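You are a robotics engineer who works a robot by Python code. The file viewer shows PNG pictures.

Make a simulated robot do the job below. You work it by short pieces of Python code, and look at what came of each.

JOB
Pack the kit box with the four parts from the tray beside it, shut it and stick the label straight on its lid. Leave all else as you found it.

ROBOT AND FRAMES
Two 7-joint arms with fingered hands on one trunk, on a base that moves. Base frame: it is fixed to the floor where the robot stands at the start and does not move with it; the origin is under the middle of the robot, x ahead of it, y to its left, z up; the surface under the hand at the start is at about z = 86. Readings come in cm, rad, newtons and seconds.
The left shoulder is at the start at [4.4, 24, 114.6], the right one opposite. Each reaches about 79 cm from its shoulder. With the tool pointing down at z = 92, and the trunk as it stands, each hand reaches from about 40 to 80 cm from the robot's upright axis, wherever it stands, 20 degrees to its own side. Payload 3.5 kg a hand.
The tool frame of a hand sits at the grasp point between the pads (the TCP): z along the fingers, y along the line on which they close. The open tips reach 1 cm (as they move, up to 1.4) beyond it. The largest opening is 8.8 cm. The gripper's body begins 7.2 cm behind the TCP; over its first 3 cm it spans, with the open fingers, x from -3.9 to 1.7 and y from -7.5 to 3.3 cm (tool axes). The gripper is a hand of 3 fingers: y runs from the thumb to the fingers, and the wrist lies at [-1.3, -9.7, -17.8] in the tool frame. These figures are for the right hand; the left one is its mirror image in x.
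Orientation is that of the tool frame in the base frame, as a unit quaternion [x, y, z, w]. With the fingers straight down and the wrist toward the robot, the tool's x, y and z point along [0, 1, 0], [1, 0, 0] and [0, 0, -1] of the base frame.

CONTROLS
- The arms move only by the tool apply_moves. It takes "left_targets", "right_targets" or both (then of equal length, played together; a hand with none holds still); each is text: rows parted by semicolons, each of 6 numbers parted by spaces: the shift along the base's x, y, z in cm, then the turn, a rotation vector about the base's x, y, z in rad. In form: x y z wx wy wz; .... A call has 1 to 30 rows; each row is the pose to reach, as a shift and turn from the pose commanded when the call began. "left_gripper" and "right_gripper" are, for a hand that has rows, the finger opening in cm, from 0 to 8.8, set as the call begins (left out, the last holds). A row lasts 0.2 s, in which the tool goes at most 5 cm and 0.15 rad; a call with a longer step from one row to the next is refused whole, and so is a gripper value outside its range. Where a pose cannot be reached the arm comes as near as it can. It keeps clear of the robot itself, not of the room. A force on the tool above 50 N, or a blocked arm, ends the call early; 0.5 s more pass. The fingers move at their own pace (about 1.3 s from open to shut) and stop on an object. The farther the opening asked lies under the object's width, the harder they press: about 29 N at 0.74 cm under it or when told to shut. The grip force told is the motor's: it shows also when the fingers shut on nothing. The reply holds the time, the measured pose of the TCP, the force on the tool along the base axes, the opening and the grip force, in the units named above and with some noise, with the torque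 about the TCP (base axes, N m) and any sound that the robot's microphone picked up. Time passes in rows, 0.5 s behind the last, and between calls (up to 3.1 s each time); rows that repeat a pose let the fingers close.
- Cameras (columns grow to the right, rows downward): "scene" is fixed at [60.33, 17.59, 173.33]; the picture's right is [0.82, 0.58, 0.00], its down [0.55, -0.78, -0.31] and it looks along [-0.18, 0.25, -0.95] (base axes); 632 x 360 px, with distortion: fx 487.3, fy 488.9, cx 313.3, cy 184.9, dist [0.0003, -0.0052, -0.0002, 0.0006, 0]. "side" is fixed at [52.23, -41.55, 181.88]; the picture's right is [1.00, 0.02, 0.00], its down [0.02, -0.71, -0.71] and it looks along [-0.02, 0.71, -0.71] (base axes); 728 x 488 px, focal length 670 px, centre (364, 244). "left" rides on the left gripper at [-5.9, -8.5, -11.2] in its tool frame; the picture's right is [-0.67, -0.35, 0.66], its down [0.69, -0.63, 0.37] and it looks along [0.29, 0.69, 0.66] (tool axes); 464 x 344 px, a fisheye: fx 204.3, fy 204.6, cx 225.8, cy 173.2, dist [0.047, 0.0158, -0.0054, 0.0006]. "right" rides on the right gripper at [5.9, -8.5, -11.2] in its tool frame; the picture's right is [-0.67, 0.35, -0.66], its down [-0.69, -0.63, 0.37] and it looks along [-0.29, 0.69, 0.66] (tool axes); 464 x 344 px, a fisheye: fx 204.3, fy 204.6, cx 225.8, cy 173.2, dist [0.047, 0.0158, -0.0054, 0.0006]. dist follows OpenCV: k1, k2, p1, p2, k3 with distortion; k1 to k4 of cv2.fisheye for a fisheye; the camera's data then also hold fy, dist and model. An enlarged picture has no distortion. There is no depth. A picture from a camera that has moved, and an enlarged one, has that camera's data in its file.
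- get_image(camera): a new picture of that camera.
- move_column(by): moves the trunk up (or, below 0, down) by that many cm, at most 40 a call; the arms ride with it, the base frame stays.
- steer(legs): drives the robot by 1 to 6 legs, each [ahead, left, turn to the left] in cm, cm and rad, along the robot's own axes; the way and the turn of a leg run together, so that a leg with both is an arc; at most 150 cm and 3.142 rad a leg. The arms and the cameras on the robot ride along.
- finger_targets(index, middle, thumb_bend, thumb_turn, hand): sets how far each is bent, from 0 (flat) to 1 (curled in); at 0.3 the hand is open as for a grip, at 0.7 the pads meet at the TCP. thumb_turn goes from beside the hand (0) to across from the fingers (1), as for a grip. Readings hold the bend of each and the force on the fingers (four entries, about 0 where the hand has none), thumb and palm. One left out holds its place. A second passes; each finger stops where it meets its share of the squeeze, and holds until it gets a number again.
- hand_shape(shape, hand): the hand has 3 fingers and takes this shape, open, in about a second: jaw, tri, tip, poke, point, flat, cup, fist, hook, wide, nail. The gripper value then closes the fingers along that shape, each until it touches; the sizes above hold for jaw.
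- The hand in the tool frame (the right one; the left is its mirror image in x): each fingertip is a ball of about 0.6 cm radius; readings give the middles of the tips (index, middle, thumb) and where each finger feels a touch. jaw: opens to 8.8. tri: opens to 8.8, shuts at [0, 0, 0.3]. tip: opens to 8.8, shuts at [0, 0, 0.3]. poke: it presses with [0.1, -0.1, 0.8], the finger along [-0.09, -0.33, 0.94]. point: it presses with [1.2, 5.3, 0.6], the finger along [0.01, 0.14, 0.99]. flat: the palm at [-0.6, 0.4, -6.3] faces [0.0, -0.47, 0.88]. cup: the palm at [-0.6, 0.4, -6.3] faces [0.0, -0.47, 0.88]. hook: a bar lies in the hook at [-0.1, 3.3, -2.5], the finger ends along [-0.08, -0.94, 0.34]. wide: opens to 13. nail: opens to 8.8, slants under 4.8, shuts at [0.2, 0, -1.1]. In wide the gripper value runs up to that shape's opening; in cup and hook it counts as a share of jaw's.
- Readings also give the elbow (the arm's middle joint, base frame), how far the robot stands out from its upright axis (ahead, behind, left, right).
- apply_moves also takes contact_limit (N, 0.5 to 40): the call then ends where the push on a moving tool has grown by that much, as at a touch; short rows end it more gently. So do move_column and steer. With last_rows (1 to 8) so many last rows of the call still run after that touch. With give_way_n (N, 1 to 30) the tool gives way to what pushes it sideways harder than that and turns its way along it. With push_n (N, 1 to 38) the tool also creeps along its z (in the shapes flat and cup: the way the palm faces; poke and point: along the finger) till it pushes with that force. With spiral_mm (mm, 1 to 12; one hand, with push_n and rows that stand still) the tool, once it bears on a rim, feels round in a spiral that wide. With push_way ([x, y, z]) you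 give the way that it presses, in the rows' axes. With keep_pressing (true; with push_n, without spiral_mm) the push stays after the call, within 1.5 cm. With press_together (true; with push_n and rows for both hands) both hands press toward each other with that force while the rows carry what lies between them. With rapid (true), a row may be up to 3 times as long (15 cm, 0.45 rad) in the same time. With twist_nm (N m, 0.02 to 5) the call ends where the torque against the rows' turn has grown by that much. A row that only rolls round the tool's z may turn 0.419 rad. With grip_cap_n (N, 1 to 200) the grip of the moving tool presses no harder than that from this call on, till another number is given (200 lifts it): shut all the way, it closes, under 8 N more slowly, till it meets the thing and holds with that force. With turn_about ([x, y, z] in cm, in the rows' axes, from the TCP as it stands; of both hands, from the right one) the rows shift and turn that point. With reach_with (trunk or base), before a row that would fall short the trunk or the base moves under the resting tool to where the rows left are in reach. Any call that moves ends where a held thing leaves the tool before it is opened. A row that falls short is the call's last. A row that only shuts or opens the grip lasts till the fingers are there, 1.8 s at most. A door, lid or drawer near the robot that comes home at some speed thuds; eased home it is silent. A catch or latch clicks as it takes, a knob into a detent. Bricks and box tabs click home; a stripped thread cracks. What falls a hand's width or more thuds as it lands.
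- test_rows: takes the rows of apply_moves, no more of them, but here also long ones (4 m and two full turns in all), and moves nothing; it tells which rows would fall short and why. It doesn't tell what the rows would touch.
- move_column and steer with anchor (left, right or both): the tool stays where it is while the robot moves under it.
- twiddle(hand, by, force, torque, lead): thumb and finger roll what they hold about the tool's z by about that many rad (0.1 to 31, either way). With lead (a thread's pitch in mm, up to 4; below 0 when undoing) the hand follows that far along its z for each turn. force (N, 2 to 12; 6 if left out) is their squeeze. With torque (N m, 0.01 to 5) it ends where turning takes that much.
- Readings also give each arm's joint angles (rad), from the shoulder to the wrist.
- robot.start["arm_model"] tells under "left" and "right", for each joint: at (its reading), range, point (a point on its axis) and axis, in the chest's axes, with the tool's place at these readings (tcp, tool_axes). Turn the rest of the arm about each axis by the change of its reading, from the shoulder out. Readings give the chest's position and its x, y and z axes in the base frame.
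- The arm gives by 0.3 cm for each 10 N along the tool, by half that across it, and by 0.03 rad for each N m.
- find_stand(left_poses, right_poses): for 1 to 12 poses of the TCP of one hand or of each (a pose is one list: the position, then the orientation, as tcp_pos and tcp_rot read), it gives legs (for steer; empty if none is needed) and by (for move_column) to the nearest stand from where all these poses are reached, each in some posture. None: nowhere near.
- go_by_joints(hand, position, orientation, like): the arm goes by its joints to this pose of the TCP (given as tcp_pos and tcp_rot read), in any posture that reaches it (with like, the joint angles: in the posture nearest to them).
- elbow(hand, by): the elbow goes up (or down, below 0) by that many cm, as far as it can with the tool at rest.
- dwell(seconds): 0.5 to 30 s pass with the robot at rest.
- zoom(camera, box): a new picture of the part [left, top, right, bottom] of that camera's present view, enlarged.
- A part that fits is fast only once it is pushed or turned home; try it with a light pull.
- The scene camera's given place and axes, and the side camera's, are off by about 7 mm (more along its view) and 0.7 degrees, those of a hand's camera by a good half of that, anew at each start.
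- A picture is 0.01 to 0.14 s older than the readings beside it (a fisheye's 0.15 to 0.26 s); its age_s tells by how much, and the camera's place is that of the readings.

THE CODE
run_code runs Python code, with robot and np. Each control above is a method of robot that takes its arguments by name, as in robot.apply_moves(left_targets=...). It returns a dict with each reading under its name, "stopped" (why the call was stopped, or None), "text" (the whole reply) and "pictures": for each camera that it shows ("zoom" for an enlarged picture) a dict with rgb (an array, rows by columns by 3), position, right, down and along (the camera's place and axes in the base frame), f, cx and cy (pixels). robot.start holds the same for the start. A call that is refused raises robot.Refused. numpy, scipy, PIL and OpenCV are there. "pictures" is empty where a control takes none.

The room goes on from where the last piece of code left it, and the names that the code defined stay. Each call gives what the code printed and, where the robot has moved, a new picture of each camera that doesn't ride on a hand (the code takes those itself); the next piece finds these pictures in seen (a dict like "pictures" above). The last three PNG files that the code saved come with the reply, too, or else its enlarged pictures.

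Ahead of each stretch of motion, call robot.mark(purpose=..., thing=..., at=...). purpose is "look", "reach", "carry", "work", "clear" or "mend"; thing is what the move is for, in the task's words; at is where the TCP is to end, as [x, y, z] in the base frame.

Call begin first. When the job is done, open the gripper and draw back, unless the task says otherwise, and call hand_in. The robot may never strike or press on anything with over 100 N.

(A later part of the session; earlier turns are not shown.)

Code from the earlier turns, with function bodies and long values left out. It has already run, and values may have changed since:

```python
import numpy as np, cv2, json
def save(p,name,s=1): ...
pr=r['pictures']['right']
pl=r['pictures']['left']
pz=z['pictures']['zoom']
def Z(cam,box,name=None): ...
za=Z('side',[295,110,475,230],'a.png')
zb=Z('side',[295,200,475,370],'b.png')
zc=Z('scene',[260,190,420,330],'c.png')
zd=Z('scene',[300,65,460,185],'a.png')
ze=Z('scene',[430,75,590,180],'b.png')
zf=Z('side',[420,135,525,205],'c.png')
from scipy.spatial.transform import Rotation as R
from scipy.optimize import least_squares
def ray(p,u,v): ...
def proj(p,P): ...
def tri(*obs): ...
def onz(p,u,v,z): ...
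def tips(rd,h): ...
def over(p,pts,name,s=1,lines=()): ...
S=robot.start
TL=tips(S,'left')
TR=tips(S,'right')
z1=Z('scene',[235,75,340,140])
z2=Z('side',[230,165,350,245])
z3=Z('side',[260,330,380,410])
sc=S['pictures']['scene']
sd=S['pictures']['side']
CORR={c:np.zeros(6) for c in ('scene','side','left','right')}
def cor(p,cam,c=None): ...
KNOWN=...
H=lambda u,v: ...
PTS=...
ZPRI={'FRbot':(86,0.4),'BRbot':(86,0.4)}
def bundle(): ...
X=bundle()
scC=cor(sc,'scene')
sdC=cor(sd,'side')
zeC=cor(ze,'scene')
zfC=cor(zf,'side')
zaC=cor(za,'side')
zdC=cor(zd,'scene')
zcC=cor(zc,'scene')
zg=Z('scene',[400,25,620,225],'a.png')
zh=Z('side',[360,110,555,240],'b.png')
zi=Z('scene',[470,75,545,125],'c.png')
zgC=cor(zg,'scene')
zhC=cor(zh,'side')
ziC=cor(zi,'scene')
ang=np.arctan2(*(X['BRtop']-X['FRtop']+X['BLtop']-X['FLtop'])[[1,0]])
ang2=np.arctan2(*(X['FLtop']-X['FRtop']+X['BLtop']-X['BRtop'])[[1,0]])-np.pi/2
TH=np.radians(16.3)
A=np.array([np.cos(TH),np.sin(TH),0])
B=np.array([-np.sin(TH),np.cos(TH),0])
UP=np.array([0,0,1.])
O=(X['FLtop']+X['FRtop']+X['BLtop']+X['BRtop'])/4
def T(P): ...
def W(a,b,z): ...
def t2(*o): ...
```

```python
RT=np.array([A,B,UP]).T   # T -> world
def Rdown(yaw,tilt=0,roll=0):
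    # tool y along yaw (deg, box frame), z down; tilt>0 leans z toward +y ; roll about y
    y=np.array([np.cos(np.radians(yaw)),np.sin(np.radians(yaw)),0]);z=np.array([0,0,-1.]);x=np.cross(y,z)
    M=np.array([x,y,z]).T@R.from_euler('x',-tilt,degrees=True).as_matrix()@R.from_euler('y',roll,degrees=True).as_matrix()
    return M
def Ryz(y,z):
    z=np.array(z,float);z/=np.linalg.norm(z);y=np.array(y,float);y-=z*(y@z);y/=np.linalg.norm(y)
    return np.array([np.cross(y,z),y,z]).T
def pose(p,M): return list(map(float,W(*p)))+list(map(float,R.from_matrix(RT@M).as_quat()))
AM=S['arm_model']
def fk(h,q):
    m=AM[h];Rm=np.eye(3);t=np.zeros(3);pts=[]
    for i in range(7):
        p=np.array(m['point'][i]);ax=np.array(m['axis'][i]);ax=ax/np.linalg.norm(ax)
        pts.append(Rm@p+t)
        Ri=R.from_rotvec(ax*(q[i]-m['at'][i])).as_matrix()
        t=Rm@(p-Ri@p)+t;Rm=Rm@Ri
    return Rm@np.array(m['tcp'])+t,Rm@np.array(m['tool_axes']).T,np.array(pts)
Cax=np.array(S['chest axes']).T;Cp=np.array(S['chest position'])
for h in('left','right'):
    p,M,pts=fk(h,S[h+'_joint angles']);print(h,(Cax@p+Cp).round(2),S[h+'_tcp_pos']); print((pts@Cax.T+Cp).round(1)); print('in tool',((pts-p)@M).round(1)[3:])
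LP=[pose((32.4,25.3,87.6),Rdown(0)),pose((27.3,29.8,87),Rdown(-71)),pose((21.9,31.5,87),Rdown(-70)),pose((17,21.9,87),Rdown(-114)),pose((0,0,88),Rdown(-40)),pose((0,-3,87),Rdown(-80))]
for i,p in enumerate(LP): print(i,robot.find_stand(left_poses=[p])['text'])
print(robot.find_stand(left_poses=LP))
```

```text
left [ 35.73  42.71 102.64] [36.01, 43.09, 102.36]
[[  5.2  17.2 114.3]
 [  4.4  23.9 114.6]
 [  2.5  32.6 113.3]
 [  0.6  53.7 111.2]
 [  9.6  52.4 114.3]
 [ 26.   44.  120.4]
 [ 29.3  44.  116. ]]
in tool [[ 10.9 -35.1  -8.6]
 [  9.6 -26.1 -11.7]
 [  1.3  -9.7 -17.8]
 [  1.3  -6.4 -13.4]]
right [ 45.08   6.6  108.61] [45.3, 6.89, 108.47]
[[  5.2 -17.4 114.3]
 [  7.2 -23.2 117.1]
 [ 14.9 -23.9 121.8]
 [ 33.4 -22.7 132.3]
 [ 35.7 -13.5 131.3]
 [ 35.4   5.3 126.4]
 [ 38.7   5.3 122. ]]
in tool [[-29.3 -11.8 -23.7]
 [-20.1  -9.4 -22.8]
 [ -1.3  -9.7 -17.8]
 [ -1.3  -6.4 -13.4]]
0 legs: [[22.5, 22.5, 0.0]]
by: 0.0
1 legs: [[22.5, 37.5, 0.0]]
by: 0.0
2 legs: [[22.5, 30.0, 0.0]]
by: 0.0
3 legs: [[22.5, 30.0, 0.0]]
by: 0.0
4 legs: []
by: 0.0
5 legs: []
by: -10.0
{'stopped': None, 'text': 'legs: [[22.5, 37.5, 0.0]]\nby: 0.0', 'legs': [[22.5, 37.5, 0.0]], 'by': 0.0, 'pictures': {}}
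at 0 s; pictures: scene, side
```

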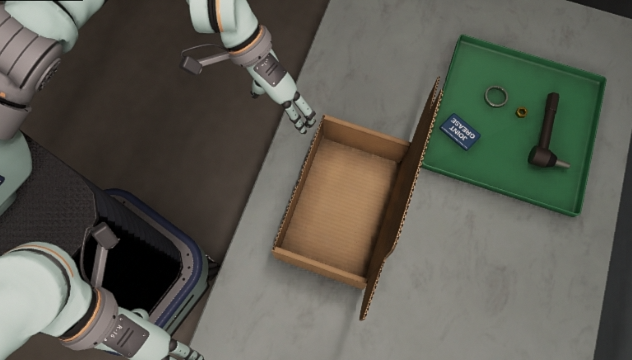

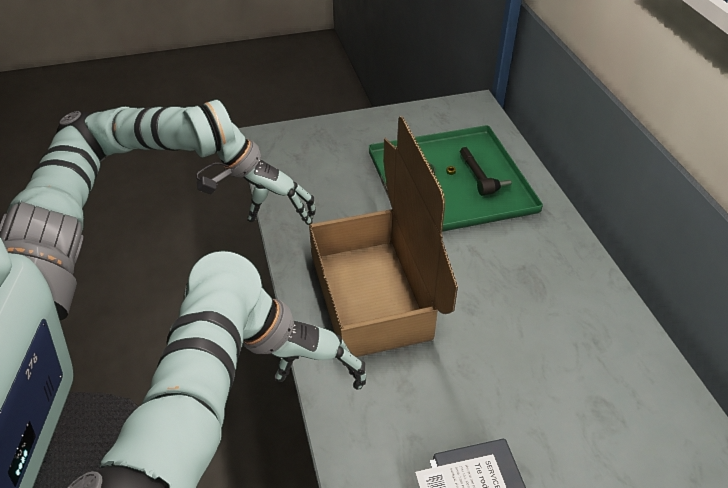

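```python
plC=cor(pl,'left');prC=cor(pr,'right')
print('leg foot',T(onz(plC,*H(843,290),0)),'left foot?',T(onz(plC,*H(600,640),0)),T(onz(plC,*H(600,640),20)),'bar',T(onz(prC,*H(266,533),0)),T(onz(prC,*H(266,533),20)))
print('base bumper',onz(plC,*H(852,490),10),onz(scC,220,265,10),tri((plC,*H(852,490)),(scC,220,265)))
print('table end',T(onz(prC,*H(508,578),86)))
def chest_for(a,b,hd=0,dz=0):
    M=R.from_euler('z',hd,degrees=True).as_matrix()
    return np.array([a,b,0])+M@np.array([1.78,-0.13,114.75+dz]), M@R.from_euler('y',0.1425).as_matrix()
def ik(h,p,M,ch,q0,wq=0.3):
    cp,cm=ch;lo,hi=np.array(AM[h]['range']).T
    def f(q):
        pp,MM,pts=fk(h,q)
        return np.r_[(cm@pp+cp-p),20*R.from_matrix(M.T@cm@MM).as_rotvec(),wq*(q-q0)]
    s=least_squares(f,np.clip(q0,lo+.06,hi-.06),bounds=(lo+.05,hi-.05))
    q1=s.x
    def g(q):
        pp,MM,pts=fk(h,q)
        return np.r_[(cm@pp+cp-p),20*R.from_matrix(M.T@cm@MM).as_rotvec(),0.02*(q-q1)]
    s=least_squares(g,q1,bounds=(lo+.05,hi-.05));q=s.x
    pp,MM,pts=fk(h,q)
    return q,np.linalg.norm(s.fun[:6]),pts@cm.T+cp
PP=[((32.4,25.3,87.6),0),((27.3,29.8,86.6),-11),((27.3,29.8,86.6),-71),((21.9,31.5,87),-40),((17,21.9,87),-114),((17,21.9,87),-24),((0,0,88),-40),((0,-5,87),-80),((0,5,87),-90)]
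for a,b in((-36,6),(-40,6),(-38,12)):
    print('stand',a,b)
    for p,yw in PP:
        q,e,pts=ik('left',np.array(p),Rdown(yw),chest_for(a,b),np.array(S['left_joint angles']))
        print(p,yw,round(e,2),q.round(2),'elbow',pts[3].round(0))
```

```text
leg foot [-12.11 -57.26   0.  ] left foot? [-9.86 55.6   0.  ] [-12.24  46.62  20.  ] bar [-11.23 -55.37   0.  ] [-12.96 -49.75  20.  ]
base bumper [20.62 19.25 10.  ] [21.72 19.32 10.  ] (array([20.75, 19.07,  7.3 ]), [0.43, 0.43])
table end [-16.7  -59.59  86.  ]
stand -36 6
(32.4, 25.3, 87.6) 0 0.0 [ 1.01  0.39 -0.27  1.15  0.8  -1.52  0.82] elbow [-4. 35. 99.]
(27.3, 29.8, 86.6) -11 0.0 [ 0.8   0.53 -0.21  1.42  1.01 -1.56  0.62] elbow [-8. 41. 96.]
(27.3, 29.8, 86.6) -71 0.0 [ 1.05  0.45  0.05  0.84  1.58 -1.91 -0.59] elbow [ -3.  37. 101.]
(21.9, 31.5, 87) -40 0.0 [ 0.69  0.62 -0.1   1.52  1.45 -1.67  0.11] elbow [-11.  44.  95.]
(17, 21.9, 87) -114 0.0 [ 0.94  0.36 -0.09  1.19  2.18 -2.59 -0.44] elbow [-5. 35. 97.]
(17, 21.9, 87) -24 0.0 [ 0.62  0.52 -0.3   1.88  1.13 -1.77  0.77] elbow [-13.  42.  92.]
(0, 0, 88) -40 0.0 [ 0.58  0.06 -0.76  2.15  0.94 -2.18  1.14] elbow [-15.  28.  88.]
(0, -5, 87) -80 0.0 [ 0.72  0.04 -0.7   1.88  1.28 -1.91  0.41] elbow [-12.  27.  90.]
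(0, 5, 87) -90 0.0 [ 0.63  0.29 -0.55  2.05  1.62 -2.01  0.23] elbow [-13.  35.  90.]
stand -40 6
(32.4, 25.3, 87.6) 0 0.0 [ 1.17  0.35 -0.26  0.81  0.75 -1.33  0.67] elbow [ -5.  33. 103.]
(27.3, 29.8, 86.6) -11 0.0 [ 0.93  0.48 -0.2   1.18  0.97 -1.46  0.5 ] elbow [-9. 39. 98.]
(27.3, 29.8, 86.6) -71 0.48 [ 1.44  0.35  1.3   0.2   0.22 -1.68 -1.09] elbow [ -3.  34. 110.]
(21.9, 31.5, 87) -40 0.0 [ 0.82  0.56 -0.09  1.31  1.4  -1.63 -0.  ] elbow [-12.  42.  97.]
(17, 21.9, 87) -114 0.0 [ 1.1   0.27  0.07  0.87  1.95 -2.58 -0.64] elbow [ -6.  32. 101.]
(17, 21.9, 87) -24 0.0 [ 0.72  0.48 -0.29  1.7   1.1  -1.7   0.67] elbow [-14.  40.  93.]
(0, 0, 88) -40 0.0 [ 0.66  0.08 -0.69  2.03  0.96 -2.08  1.06] elbow [-17.  28.  89.]
(0, -5, 87) -80 0.0 [ 0.78  0.03 -0.63  1.75  1.3  -1.86  0.3 ] elbow [-14.  26.  91.]
(0, 5, 87) -90 0.0 [ 0.69  0.26 -0.49  1.9   1.64 -2.    0.13] elbow [-15.  33.  91.]
stand -38 12
(32.4, 25.3, 87.6) 0 0.0 [ 1.14  0.27 -0.31  0.95  0.7  -1.44  0.85] elbow [ -4.  37. 101.]
(27.3, 29.8, 86.6) -11 0.0 [ 0.91  0.41 -0.27  1.31  0.91 -1.54  0.68] elbow [-8. 43. 97.]
(27.3, 29.8, 86.6) -71 0.0 [ 1.16  0.35  0.01  0.71  1.47 -1.78 -0.63] elbow [ -3.  40. 103.]
(21.9, 31.5, 87) -40 0.0 [ 0.78  0.51 -0.18  1.47  1.33 -1.64  0.18] elbow [-11.  47.  95.]
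(17, 21.9, 87) -114 0.0 [ 1.05  0.2  -0.05  1.02  1.95 -2.49 -0.54] elbow [-5. 36. 99.]
(17, 21.9, 87) -24 0.0 [ 0.73  0.38 -0.37  1.76  1.02 -1.78  0.82] elbow [-12.  43.  92.]
(0, 0, 88) -40 0.0 [ 0.69 -0.07 -0.78  1.91  0.84 -2.07  1.12] elbow [-15.  29.  90.]
(0, -5, 87) -80 0.0 [ 0.83 -0.1  -0.7   1.63  1.17 -1.8   0.33] elbow [-13.  27.  92.]
(0, 5, 87) -90 0.0 [ 0.73  0.13 -0.59  1.86  1.5  -1.97  0.2 ] elbow [-13.  35.  90.]
at 0 s; pictures: none, as the robot has not moved
```

```python
from scipy.interpolate import CubicSpline, PchipInterpolator
from scipy.spatial.transform import Slerp
LAST=dict(S)
def upd(r):
    for k,v in r.items():
        if k not in('pictures','text','stopped'): LAST[k]=v
    return r
def cur(h):
    p=np.array(LAST[h+'_tcp_pos'])-O
    return RT.T@p, RT.T@R.from_quat(LAST[h+'_tcp_rot']).as_matrix()
def dense(h,wps,smooth=True,start=None):
    p0,M0=cur(h) if start is None else start
    P=[p0];Ms=[M0]
    for w in wps:
        P.append(np.array(w[0],float));Ms.append(Ms[-1] if w[1] is None else w[1])
    P=np.array(P);Rs=R.from_matrix(np.array(Ms))
    d=[max(np.linalg.norm(P[i+1]-P[i]),(Rs[i+1]*Rs[i].inv()).magnitude()*30,1e-3) for i in range(len(P)-1)]
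    s=np.r_[0,np.cumsum(d)]
    ss=np.linspace(0,s[-1],600)
    PP=PchipInterpolator(s,P)(ss) if (smooth and len(P)>2) else np.array([np.interp(ss,s,P[:,i]) for i in range(3)]).T
    RR=Slerp(s,Rs)(np.clip(ss,0,s[-1]))
    dd=np.maximum(np.linalg.norm(np.diff(PP,axis=0),axis=1),(RR[1:]*RR[:-1].inv()).magnitude()*30)+1e-9
    return np.r_[0,np.cumsum(dd)],PP,RR
def prof(n,ease):
    w=np.ones(n)
    for i in range(n):
        w[i]=min(1,(i+1)/(ease[0]+1),(n-i)/(ease[1]+1))
    return np.cumsum(w)/w.sum()
def plan(left=None,right=None,v=4.0,ease=(1,2),smooth=True,n=None):
    D={h:dense(h,w,smooth) for h,w in(('left',left),('right',right)) if w}
    L=max(d[0][-1] for d in D.values())
    if n is None:
        n=1
        while np.diff(np.r_[0,prof(n,ease)]).max()*L>v: n+=1
    u=prof(n,ease);out={}
    for h,(s,PP,RR) in D.items():
        t=u*s[-1]
        out[h]=list(zip(np.array([np.interp(t,s,PP[:,i]) for i in range(3)]).T,Slerp(s,RR)(np.clip(t,0,s[-1])).as_matrix()))
    return out
def rowtext(h,poses):
    p0,M0=cur(h)
    return '; '.join(' '.join('%.4f'%x for x in np.r_[RT@(p-p0),RT@R.from_matrix(M@M0.T).as_rotvec()]) for p,M in poses)
def yawof(M): return np.degrees(np.arctan2(M[1,1],M[0,1]))
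def show(r=None,hs=('left','right')):
    if r is not None: print('stopped:',r['stopped'],'t',r.get('time_s'), [l for l in r['text'].split('\n') if 'sound' in l or 'heard' in l or 'short' in l])
    for h in hs:
        p,M=cur(h)
        print(h,p.round(2),'y',M[:,1].round(2),'z',M[:,2].round(2),'F',(RT.T@np.array(LAST[h+'_force'])).round(1),'gap',LAST[h+'_finger_gap'],'grip',LAST[h+'_grasp_force'],'ff',LAST[h+'_finger forces'],'elbow',T(LAST[h+'_elbow']).round(0),'q',np.round(LAST[h+'_joint angles'],2))
def test(pl_):
    r=robot.test_rows(**{h+'_targets':rowtext(h,ps) for h,ps in pl_.items()});print({h:len(v) for h,v in pl_.items()},r['text']);return r
def run(pl_,quiet=False,**kw):
    n=len(next(iter(pl_.values())))
    for i in range(0,n,30):
        r=upd(robot.apply_moves(**{h+'_targets':rowtext(h,ps[i:i+30]) for h,ps in pl_.items()},**kw))
        if r['stopped']: break
    if not quiet: show(r,tuple(pl_))
    return r
def mark(purpose,thing,p): robot.mark(purpose=purpose,thing=thing,at=[round(float(x),1) for x in W(*p)])
def T_(P): return RT.T@(np.array(P,float)-O)
pR=T_([34,-35,108])
P1=plan(right=[(pR,RT.T@Rdown(20))])
test(P1)
```

```text
{'right': 13} right hand would fall short: row 12, 13 (row 12: joint 7 at its end (1 is at the shoulder); short by 2.1 cm and 0.017 rad; another posture of the arm reaches the last pose; with reach_with the robot looks for a place from which the rows are in reach)
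right fingertips at the last pose, as now bent (base frame): [[38.4, -33.0, 107.9], [38.9, -34.3, 107.8], [29.2, -36.9, 108.0]]
at 0 s; pictures: scene, side
```

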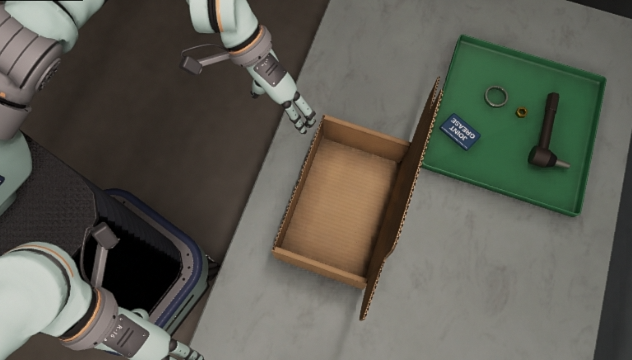

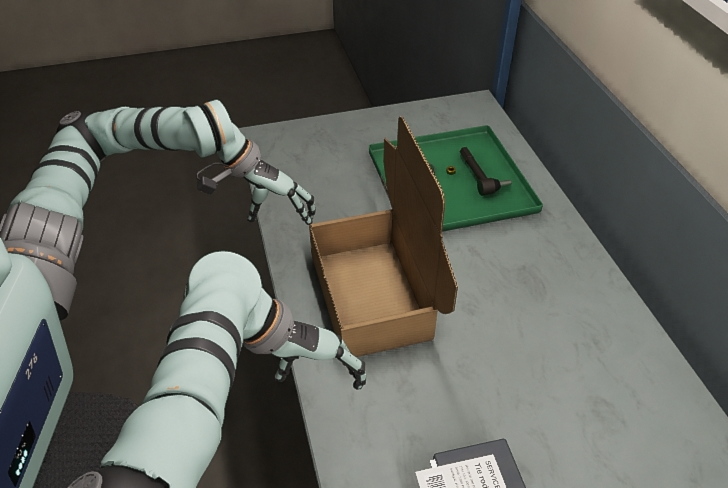

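```python
def chest_now():
    return T_(LAST['chest position']), RT.T@np.array(LAST['chest axes']).T
qm=np.array(S['left_joint angles'])*[1,1,-1,1,-1,-1,-1]
pR=T_([35,-36,106]);MR=RT.T@Rdown(30)
q,e,pts=ik('right',pR,MR,chest_now(),qm);print(q.round(2),e,pts[3].round(0))
q0=np.array(LAST['right_joint angles']);cp,cm=chest_now()
for t in np.linspace(0,1,9):
    p,M,pts=fk('right',q0+(q-q0)*t);print(W(*(cm@p+cp)).round(0),(cm@M)[:,2].round(2),W(*(cm@pts[3]+cp)).round(0))
qR=q
```

```text
[ 0.39  0.92  0.66  2.3  -2.81  2.68  2.1 ] 4.681670526731075e-08 [-60. -74.  99.]
[ 45.   7. 109.] [ 0.  0. -1.] [ 33. -23. 132.]
[ 43.   8. 110.] [ 0.06  0.46 -0.89] [ 36. -26. 127.]
[ 44.   7. 112.] [ 0.3   0.71 -0.64] [ 37. -29. 121.]
[ 46.   2. 114.] [ 0.62  0.66 -0.42] [ 36. -33. 116.]
[ 48.  -6. 114.] [ 0.86  0.35 -0.36] [ 34. -36. 111.]
[ 48. -15. 112.] [ 0.86 -0.04 -0.51] [ 31. -40. 106.]
[ 45. -24. 109.] [ 0.6  -0.29 -0.74] [ 26. -43. 102.]
[ 41. -31. 107.] [ 0.24 -0.26 -0.94] [ 21. -46. 100.]
[ 35. -36. 106.] [-0. -0. -1.] [ 15. -48.  99.]
at 0 s; pictures: none, as the robot has not moved
```

```python
import itertools
ql=np.array(S['left_joint angles']);pl0,Ml0,ptl=fk('left',ql)
res=[]
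for sg in itertools.product((1,-1),repeat=7):
    p,M,pts=fk('right',ql*sg)
    res.append((np.linalg.norm(p*[1,-1,1]-pl0)+np.linalg.norm(pts*[1,-1,1]-ptl)+10*np.linalg.norm(M[:,1]*[1,-1,1]-Ml0[:,1]),sg))
res.sort();print(res[:3])
SG=np.array(res[0][1]);qm=ql*SG
for pw,yw in(([35,-36,106],30),([36,-38,104],10),([38,-36,106],45)):
    pR=T_(pw);MR=RT.T@Rdown(yw)
    q,e,pts=ik('right',pR,MR,chest_now(),qm);print(q.round(2),e,W(*pts[3]).round(0))
```

```text
[(np.float64(1.58410135970599), (1, 1, 1, 1, 1, 1, 1)), (np.float64(19.313117252457182), (1, 1, 1, 1, 1, 1, -1)), (np.float64(20.11809727120354), (1, 1, 1, 1, -1, -1, 1))]
[-0.24  1.44  0.79  2.26  2.18 -1.56  0.53] 1.611962781552748e-08 [  4. -54. 113.]
[-0.35  1.45  0.8   2.32  1.91 -1.51  0.88] 2.928033564555627e-09 [  3. -54. 113.]
[ 0.05  1.45  0.51  2.09  2.33 -1.63  0.24] 4.962183121930365e-08 [  8. -54. 112.]
at 0 s; pictures: none, as the robot has not moved
```

```python
pR=T_([35,-36,106]);MR=RT.T@Rdown(30)
qR,e,pts=ik('right',pR,MR,chest_now(),qm)
for t in np.linspace(0,1,11):
    p,M,pts=fk('right',q0+(qR-q0)*t);print(W(*(cm@p+cp)).round(0),(cm@M)[:,2].round(2),W(*(cm@pts[3]+cp)).round(0),W(*(cm@pts[5]+cp)).round(0))
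```

```text
[ 45.   7. 109.] [ 0.  0. -1.] [ 33. -23. 132.] [ 35.   5. 126.]
[ 37.  11. 109.] [-0.33  0.57 -0.75] [ 36. -27. 127.] [ 37.   1. 126.]
[ 34.  13. 116.] [-0.39  0.91 -0.13] [ 36. -32. 121.] [ 40.  -4. 126.]
[ 37.   9. 126.] [-0.12  0.86  0.5 ] [ 35. -36. 115.] [ 42. -10. 125.]
[ 45.   0. 133.] [0.32 0.48 0.82] [ 32. -41. 111.] [ 43. -18. 123.]
[ 53. -12. 133.] [0.71 0.02 0.71] [ 27. -45. 107.] [ 42. -25. 122.]
[ 57. -23. 128.] [ 0.9  -0.32  0.3 ] [ 22. -48. 105.] [ 40. -32. 120.]
[ 56. -31. 120.] [ 0.88 -0.43 -0.21] [ 17. -51. 105.] [ 37. -37. 120.]
[ 52. -36. 113.] [ 0.69 -0.35 -0.64] [ 11. -53. 106.] [ 33. -40. 120.]
[ 44. -37. 108.] [ 0.38 -0.17 -0.91] [  7. -54. 109.] [ 30. -42. 122.]
[ 35. -36. 106.] [-0. -0. -1.] [  4. -54. 113.] [ 27. -42. 124.]
at 0 s; pictures: none, as the robot has not moved
```

```python
mark('clear','right hand out of the way of the kit box lid',pR)
ps=pose(pR,MR)
try:
    r=upd(robot.go_by_joints(hand='right',position=ps[:3],orientation=ps[3:],like=[float(x) for x in qR]))
    print(r['text']);show(r)
except robot.Refused as e: print('refused',e)
```

```text
time_s: 5.0
left_tcp_pos: [35.85, 42.86, 102.5]
left_tcp_rot: [0.708, 0.706, -0.001, -0.001]
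left_force: [0.3, 0.0, -0.3]
left_wrist_torque: [0.0, -0.01, 0.05]
left_finger_gap: 8.74
left_grasp_force: 0.1
left_shape: jaw
left_bend: [0.3, 0.3, 0.3, 0.97]
left_finger forces: [0.0, 0.0, 0.0, 0.0, 0.0, 0.0]
left_fingertips: [[-0.47, 4.93, 0.17], [0.89, 5.03, 0.27], [-0.08, -5.08, 0.09]]
left_joint angles: [-0.41, 1.365, 0.848, 2.264, 1.841, -1.566, 0.918]
left_elbow: [0.85, 54.06, 110.91]
right_tcp_pos: [34.88, -35.97, 105.99]
right_tcp_rot: [0.499, 0.866, -0.001, 0.0]
right_force: [0.0, -0.5, -1.5]
right_wrist_torque: [0.02, 0.01, 0.02]
right_finger_gap: 8.78
right_grasp_force: 0.1
right_shape: jaw
right_bend: [0.3, 0.3, 0.3, 0.97]
right_finger forces: [0.0, 0.1, 0.1, 0.0, 0.0, 0.1]
right_fingertips: [[0.54, 4.9, 0.17], [-0.87, 5.05, 0.3], [0.08, -4.99, 0.14]]
right_joint angles: [-0.265, 1.45, 0.826, 2.26, 2.203, -1.566, 0.522]
right_elbow: [3.64, -54.2, 113.08]
trunk travel left (down, up): [-22.5, 23.0]
robot x, y, heading: [-0.28, 0.25, -0.002]
stands out: [42.3, 23.0, 60.2, 60.7]
chest position: [1.44, 0.02, 114.62]
chest axes: [[0.9895, 0.0, -0.1442], [0.0, 1.0, -0.0001], [0.1442, 0.0001, 0.9895]]
stopped: None t 5.0 []
left [-13.95   7.27 102.5 ] y [ 0.96 -0.28 -0.  ] z [-0.  0. -1.] F [ 0.3 -0.1 -0.3] gap 8.74 grip 0.1 ff [0.0, 0.0, 0.0, 0.0, 0.0, 0.0] elbow [-44.  28. 111.] q [-0.41  1.36  0.85  2.26  1.84 -1.57  0.92]
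right [-37.01 -68.12 105.99] y [ 0.97  0.24 -0.  ] z [-0. -0. -1.] F [-0.1 -0.5 -1.5] gap 8.78 grip 0.1 ff [0.0, 0.1, 0.1, 0.0, 0.0, 0.1] elbow [-72. -77. 113.] q [-0.26  1.45  0.83  2.26  2.2  -1.57  0.52]
at 5 s; pictures: scene, side
```

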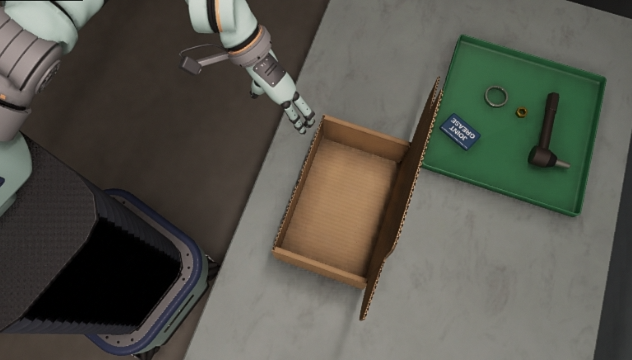

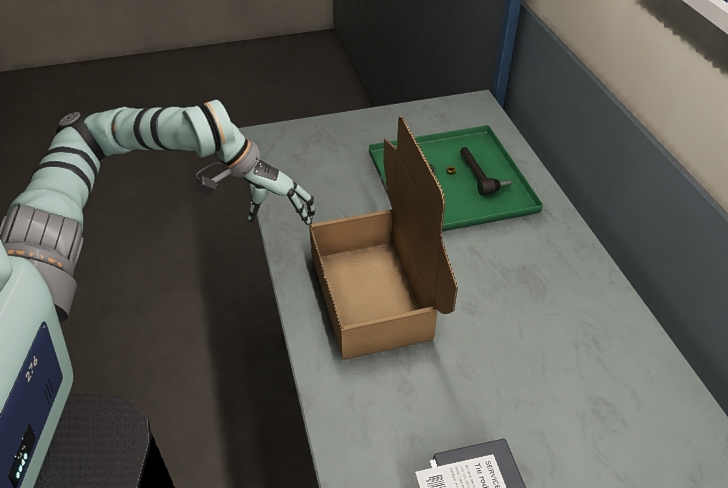

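```python
s1=cor(seen['scene'],'scene');s2=cor(seen['side'],'side')
print(tri((s1,96,218),(s2,148,418)),tri((s1,88,190),(s2,122,398)))
for z in (40,50,60,70): print(z,onz(s1,96,218,z),onz(s1,58,287,z),onz(s2,148,418,z))
za2=Z('scene',[0,140,240,360],'a.png');zb2=Z('side',[0,340,220,488],'b.png')
```

```text
(array([17.35, 12.13, 88.98]), [0.03, 0.03]) (array([12.78, 15.14, 89.63]), [0.12, 0.12])
40 [-7.71  8.94 40.  ] [ -2.88 -10.99  40.  ] [-1.18 40.27 40.  ]
50 [-2.6   9.59 50.  ] [ 1.87 -8.85 50.  ] [ 2.61 34.53 50.  ]
60 [ 2.51 10.24 60.  ] [ 6.62 -6.7  60.  ] [ 6.4  28.78 60.  ]
70 [ 7.62 10.89 70.  ] [11.36 -4.55 70.  ] [10.19 23.03 70.  ]
at 5 s; pictures: a.png, b.png
```

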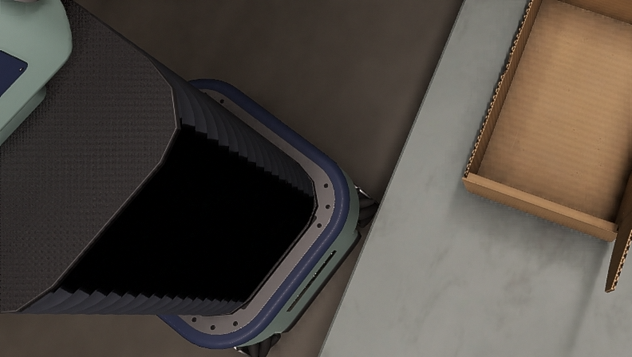

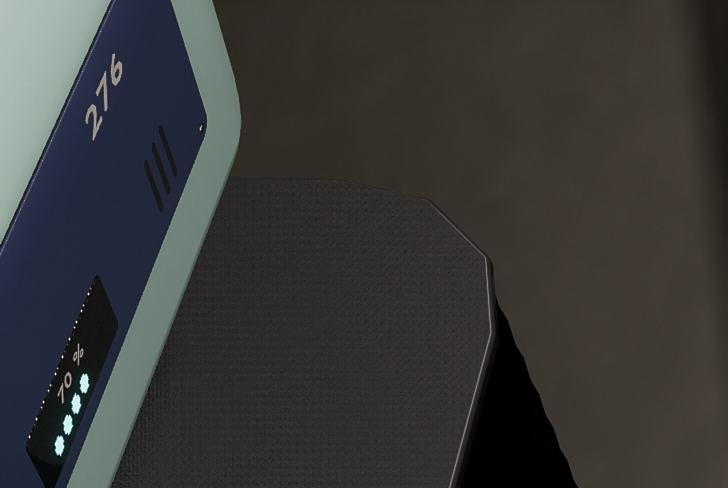

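```python
c1=cor(za2,'scene');c2=cor(zb2,'side')
print(tri((c1,181,122),(c2,486,257)),tri((c1,169,84),(c2,430,200)),tri((c1,171,156),(c2,492,333)))
for u,v in((181,122),(171,156),(110,222),(55,287),(20,310)): print(onz(c1,u,v,89))
print('edge',T(onz(c1,461,0,86)),T(onz(c1,320,355,86)))
def leg_to(a,b,hd=0):
    x,y,h=LAST['robot x, y, heading'];d=W(a,b,0)[:2]-[x,y];dh=TH+np.radians(hd)-h
    # constant twist leg
    c,s=np.cos(h),np.sin(h);dl=np.array([c*d[0]+s*d[1],-s*d[0]+c*d[1]])
    if abs(dh)>1e-6:
        V=np.array([[np.sin(dh),-(1-np.cos(dh))],[1-np.cos(dh),np.sin(dh)]])/dh
        return list(np.linalg.solve(V,dl))+[dh],list(dl)+[dh]
    return list(dl)+[0],list(dl)+[0]
lg=leg_to(-40.5,7);print(lg)
for l in lg[:1]:
    dh=l[2];print('if straight-line semantic:',T([-0.28+l[0],0.25+l[1],0]))
```

```text
(array([16.87, 12.73, 87.95]), [0.03, 0.03]) (array([13.63, 15.17, 89.12]), [0.25, 0.25]) (array([17.97,  9.22, 87.04]), [0.15, 0.15])
[17.37 12.79 89.  ]
[19.1   9.39 89.  ]
[18.79  0.49 89.  ]
[18.92 -7.54 89.  ]
[ 17.68 -11.21  89.  ]
edge [-17.06   8.36  86.  ] [-16.7  -33.75  86.  ]
([np.float64(15.58646468350318), np.float64(33.15602488971875), np.float64(0.2864886680750757)], [np.float64(10.657108993742206), np.float64(34.92177533893522), np.float64(0.2864886680750757)])
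if straight-line semantic: [-36.33   3.96   0.  ]
at 5 s; pictures: none, as the robot has not moved
```

```python
x,y,h=LAST['robot x, y, heading'];pt=T_([x,y,0])
legs=[[0,0,float(TH-h)],[float(-40.5-pt[0]),float(7-pt[1]),0]];print(legs)
mark('reach','parts in the tray',(-4.4,49.6,102.5))
r=upd(robot.steer(legs=legs));show(r);x,y,h=LAST['robot x, y, heading'];print(T([x,y,0]),np.degrees(h-TH))
def hand(h,name=None,s=2):
    p=robot.get_image(camera=h)['pictures'][h]
    if name: save(p,name,s)
    return p
pl1=hand('left','l.png');pr1=hand('right','r.png')
```

```text
[[0, 0, 0.2864886680750757], [20.09114328058736, 30.486887781577096, 0]]
stopped: None t 8.9 []
left [ -4.4   49.28 102.48] y [ 1. -0. -0.] z [-0. -0. -1.] F [-0.6 -0.  -0.3] gap 8.74 grip 0.1 ff [0.0, 0.1, 0.0, 0.0, 0.0, 0.0] elbow [-40.  60. 111.] q [-0.41  1.36  0.85  2.26  1.84 -1.56  0.92]
right [ -5.42 -29.82 106.1 ] y [ 0.86  0.5  -0.  ] z [-0. -0. -1.] F [-0.2 -0.2 -0.7] gap 8.78 grip 0.1 ff [0.1, 0.1, 0.1, 0.0, 0.0, 0.1] elbow [-36. -48. 113.] q [-0.26  1.45  0.83  2.26  2.2  -1.56  0.52]
[-40.24   6.07   0.  ] -0.2571817363369488
at 9 s; pictures: scene, side, l.png, r.png
```

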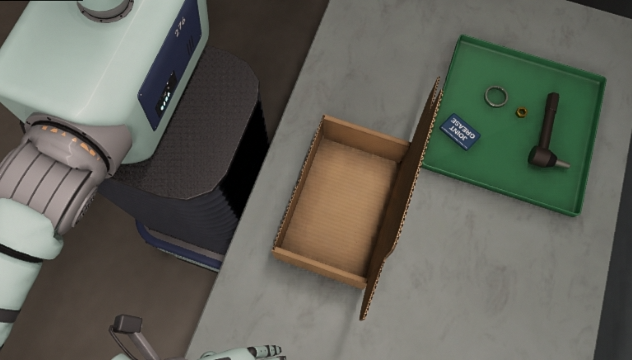

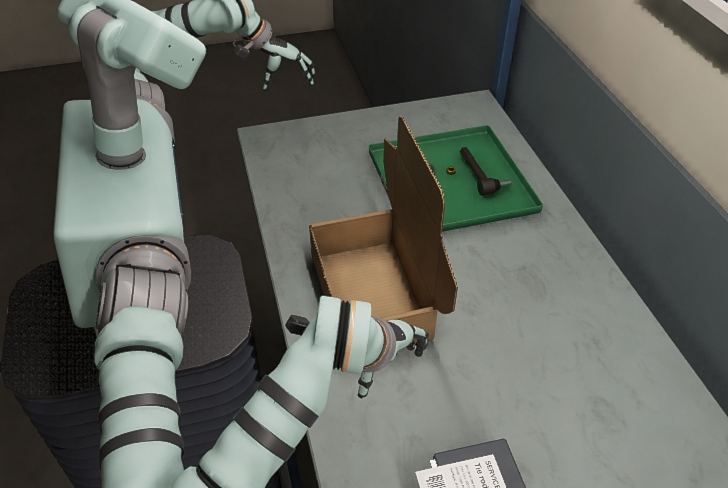

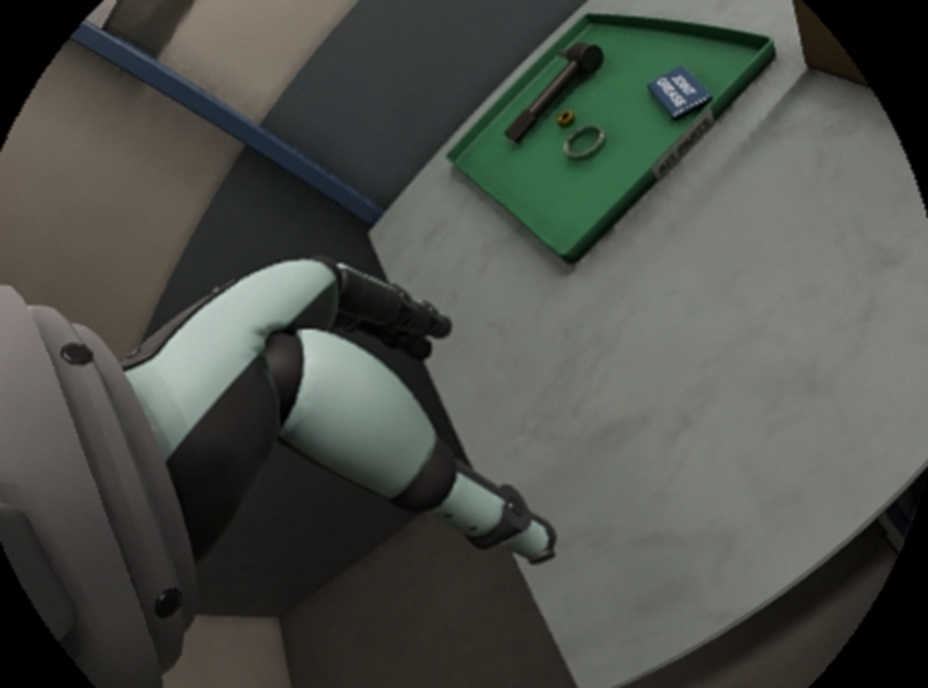

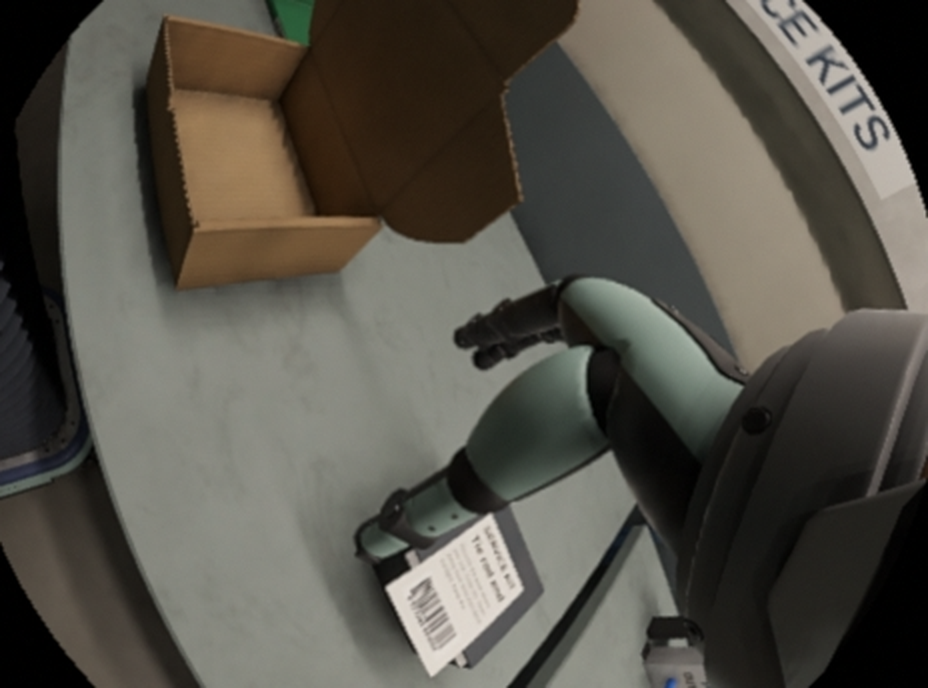

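```python
TL1=tips(LAST,'left');TR1=tips(LAST,'right')
z4=Z('side',[225,25,345,105]);over(cor(z4,'side'),TL1,'a.png')
over(cor(pl1,'left'),list(TL1)+[X['nut'],W(21.87,31.48,87.2),W(30.85,21.46,87.66),W(14.8,25.29,86.9),W(20.98,22.46,86.9),W(19.22,18.57,86.9),W(13,21.35,86.9),W(32.2,35.2,87.6),W(11.68,41.95,88.2)],'b.png',3)
over(cor(pr1,'right'),list(TR1)+[X[n] for n in X],'c.png',3)
print([proj(cor(z4,'side'),t).round(0) for t in TL1])
```

```text
[array([525., 352.]), array([520., 334.]), array([248., 385.])]
at 9 s; pictures: a.png, b.png, c.png
```

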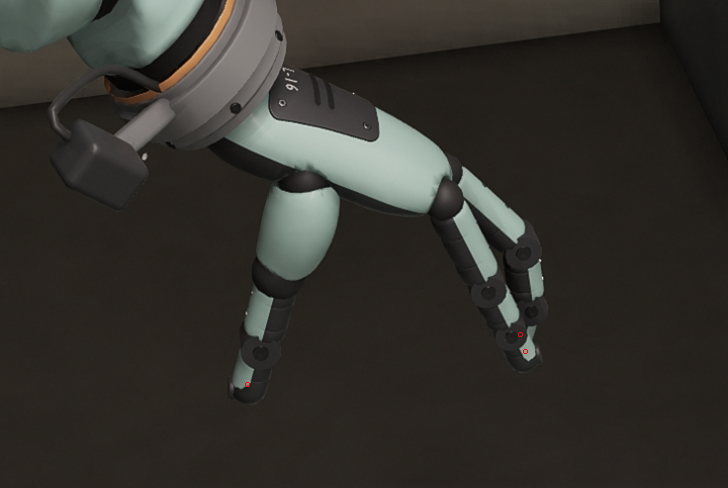

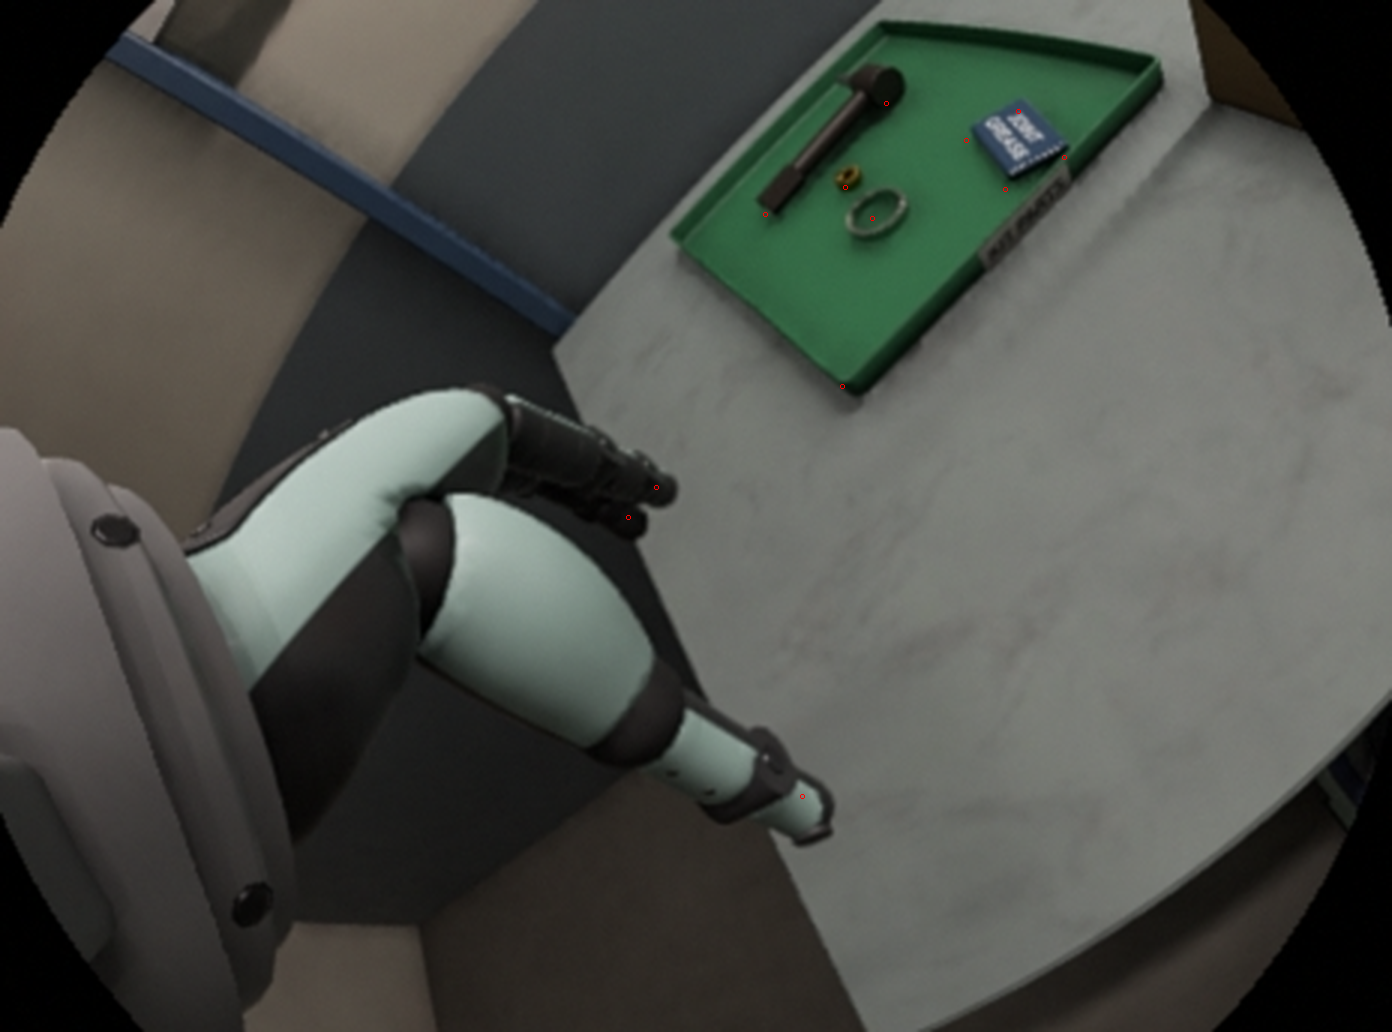

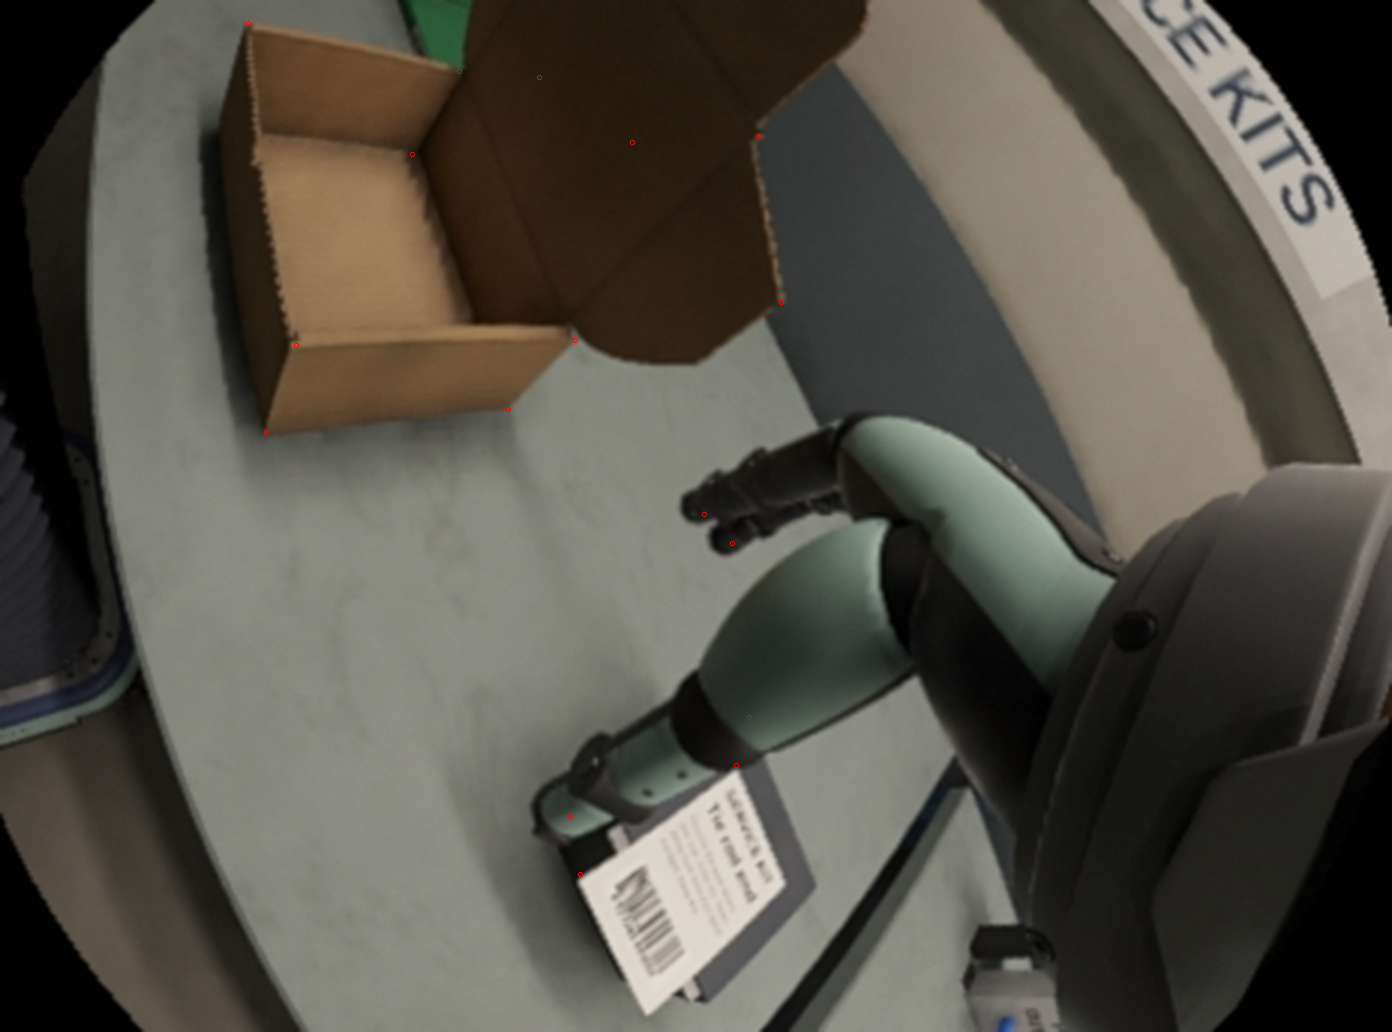

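```python
H3=lambda u,v:((u+.5)/3-.5,(v+.5)/3-.5)
KNOWN+=[(z4,'side',523,356,TL1[0],4),(z4,'side',249,387,TL1[2],4),
(pl1,'left',*H3(660,489),TL1[0],1),(pl1,'left',*H3(630,521),TL1[1],1),(pl1,'left',*H3(808,810),TL1[2],2),
(pr1,'right',*H3(697,507),TR1[0],1),(pr1,'right',*H3(727,538),TR1[1],1),(pr1,'right',*H3(563,812),TR1[2],2)]
for n,uv in dict(FLtop=(250,24),BLtop=(462,70),BLin=(422,150),FRtop=(296,345),BRtop=(571,338),FRbot=(267,434),BRbot=(509,408),RflapRoot=(756,137),RflapTip=(781,302),lab1=(581,877),lab2=(738,768)).items():
    PTS[n].append((pr1,'right',*H3(*uv),1))
PTS['nut'].append((pl1,'left',*H3(847,174),0.7))
PTS['ring']=[(zi,'scene',237,149,2),(pl1,'left',*H3(875,211),0.7)]
PTS['head']=[(ze,'scene',393,270,2),(zf,'side',418,368,3),(pl1,'left',*H3(890,85),1)]
PTS['g1']=[(ze,'scene',123,128,2),(pl1,'left',*H3(1008,175),1)]
PTS['g2']=[(ze,'scene',217,204,2),(pl1,'left',*H3(971,131),1)]
PTS['g3']=[(ze,'scene',171,251,2),(pl1,'left',*H3(1023,100),1)]
PTS['g4']=[(ze,'scene',76,175,2),(pl1,'left',*H3(1068,146),1)]
PTS['tFL']=[(zg,'scene',311,17,2),(zh,'side',35,131,3),(pl1,'left',*H3(850,383),1)]
PTS['tBL']=[(zg,'scene',572,93,2),(zh,'side',479,59,3),(pl1,'left',*H3(672,236),1)]
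PTS['tBR']=[(zg,'scene',524,340,2),(zh,'side',682,354,3),(pl1,'left',*H3(882,21),1)]
X=bundle()
for n in X: print(n,T(X[n]))
```

```text
scene [ 0.2762 -0.1003 -0.0449 -0.0112  0.0003 -0.0039]
side [ 1.363e-01  5.740e-02  2.791e-01 -3.300e-03 -2.000e-04  6.200e-03]
left [-0.4668  0.2772  0.4004 -0.0033 -0.0021 -0.    ]
right [ 0.1795  0.0428 -0.5085  0.0077 -0.0009 -0.0014]
FLtop [40.02 49.8  94.8 ] [[-1.6, -0.3], [-0.0, -0.3], [0.3, 0.6], [0.6, 0.1], [-0.1, -0.1]]
FRtop [47.11 25.1  94.78] [[-0.3, -0.2], [0.7, 0.2], [0.4, -0.2], [0.6, 0.0], [-0.3, -0.2]]
BRtop [62.68 29.63 94.67] [[-2.7, -0.2], [1.8, 1.3], [-0.0, -0.0], [0.0, 0.6], [0.8, 0.5]]
BLtop [55.44 54.14 94.88] [[-1.7, -0.7], [0.9, 1.2], [-0.2, 0.1]]
BLin [55.45 53.46 86.75] [[0.6, -2.6], [-0.3, 0.7], [-1.7, 0.6]]
FRbot [47.07 25.17 86.63] [[-0.1, 0.2], [0.4, 0.3], [3.2, 2.4], [-0.1, -0.3]]
BRbot [62.83 29.72 86.22] [[-0.3, 0.4], [-0.8, -1.2], [1.2, 0.7], [-0.2, 0.3]]
RflapTip [ 64.57  23.86 107.2 ] [[1.4, 0.8], [-1.0, -0.2], [-0.1, -0.6], [-0.2, -0.3]]
RflapRoot [ 62.48  30.99 110.25] [[0.3, 1.3], [-0.1, -0.3], [-2.6, -0.2], [-0.1, -0.1]]
LflapTip [ 53.99  60.15 107.26] [[0.5, 0.1], [-0.4, -0.4]]
nut [69.09 75.44 87.87] [[0.4, -0.2], [-0.1, -0.3], [0.5, 0.1]]
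stud [81.5  70.42 88.31] [[-0.4, 0.0], [0.2, 0.2]]
lab1 [58.28  1.6  93.74] [[-0.2, 0.3], [0.5, -0.3], [-0.1, -0.4]]
lab2 [69.28  4.33 93.82] [[-0.1, 0.3], [0.4, -0.3], [-0.2, -0.4]]
disp [71.23  6.83 93.72] [[-0.4, 0.6], [0.0, -0.4]]
ring [63.45 75.68 87.61] [[0.3, -0.2], [0.4, 0.0]]
head [74.7  68.1  88.76] [[-2.0, 0.6], [1.7, -2.5], [0.1, 0.8]]
g1 [58.46 67.63 87.69] [[0.5, -0.2], [0.5, 0.1]]
g2 [65.1  66.74 87.47] [[-0.3, 0.1], [-0.3, -0.0]]
g3 [64.4  62.62 87.75] [[-0.6, 0.2], [-0.8, -0.1]]
g4 [57.77 63.57 87.65] [[-0.2, 0.1], [-0.2, -0.0]]
tFL [50.75 83.   88.42] [[-0.1, -0.0], [-1.6, 2.8], [-1.0, -0.4]]
tBL [78.96 91.16 88.45] [[-0.5, 0.6], [-0.0, 0.1], [-0.7, -0.0]]
tBR [86.98 62.73 88.8 ] [[-0.2, -0.8], [0.5, 1.1], [-0.3, -0.3]]
scene [-0.  -3.2]
scene [ 0.4 -2.1]
scene [-3.1 -4.2]
side [2.4 2.6]
side [-1.2  1.7]
side [-1.7  4.5]
side [ 6.2 -2.9]
side [ 0.2 -5.9]
side [ 1.5 -1. ]
side [-1.5  0.7]
left [-0.5  0.6]
left [ 0.2 -0. ]
left [-0.4 -2.3]
right [0.8 1.5]
right [0.1 0.9]
right [-0.1 -0.5]
FLtop [-8.   12.76 94.8 ]
FRtop [ -8.13 -12.93  94.78]
BRtop [  8.09 -12.96  94.67]
BLtop [ 8.02 12.6  94.88]
BLin [ 7.83 11.94 86.75]
FRbot [ -8.15 -12.86  86.63]
BRbot [  8.25 -12.91  86.22]
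RflapTip [  8.28 -19.03 107.2 ]
RflapRoot [  8.27 -11.6  110.25]
LflapTip [  8.31  18.77 107.26]
nut [27.09 29.21 87.87]
stud [37.6  20.91 88.31]
lab1 [ -4.01 -38.63  93.74]
lab2 [  7.32 -39.1   93.82]
disp [  9.89 -37.24  93.72]
ring [21.75 31.02 87.61]
head [30.42 20.59 88.76]
g1 [14.7  24.7  87.69]
g2 [20.82 21.98 87.47]
g3 [18.99 18.22 87.75]
g4 [12.89 21.   87.65]
tFL [11.61 41.62 88.42]
tBL [40.98 41.53 88.45]
tBR [40.7  11.99 88.8 ]
at 9 s; pictures: none, as the robot has not moved
```

```python
zeC=cor(ze,'scene');zfC=cor(zf,'side')
for z in (88.0,88.4):
    print('rod hex end',T(onz(zeC,465,66,z)),T(onz(zfC,300,104,z)),'neck',T(onz(zeC,431,245,z+.3)),T(onz(zfC,435,310,z+.3)),'width',T(onz(zeC,424,180,z+.2)),T(onz(zeC,459,185,z+.2)))
P1=plan(left=[((14,37,99.5),Rdown(0)),((31.5,25,94),Rdown(0))])
test(P1)
P2=plan(left=[((14,37,99.5),Rdown(0)),((31.5,25,94),Rdown(0)),((32.1,24.7,88),Rdown(0))]);test(P2)
```

```text
rod hex end [32.13 34.76 88.  ] [32.08 34.81 88.  ] neck [32.34 23.04 88.3 ] [32.14 23.43 88.3 ] width [31.24 26.83 88.2 ] [33.14 27.17 88.2 ]
rod hex end [32.   34.49 88.4 ] [31.86 34.32 88.4 ] neck [32.21 22.82 88.7 ] [31.91 23.   88.7 ] width [31.11 26.59 88.6 ] [33.   26.93 88.6 ]
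{'left': 13} every row is in reach
left fingertips at the last pose, as now bent (base frame): [[79.2, 73.4, 93.9], [78.9, 74.8, 93.8], [69.5, 71.1, 94.0]]
{'left': 15} every row is in reach
left fingertips at the last pose, as now bent (base frame): [[79.9, 73.3, 87.9], [79.6, 74.7, 87.8], [70.2, 71.0, 88.0]]
at 9 s; pictures: scene, side
```

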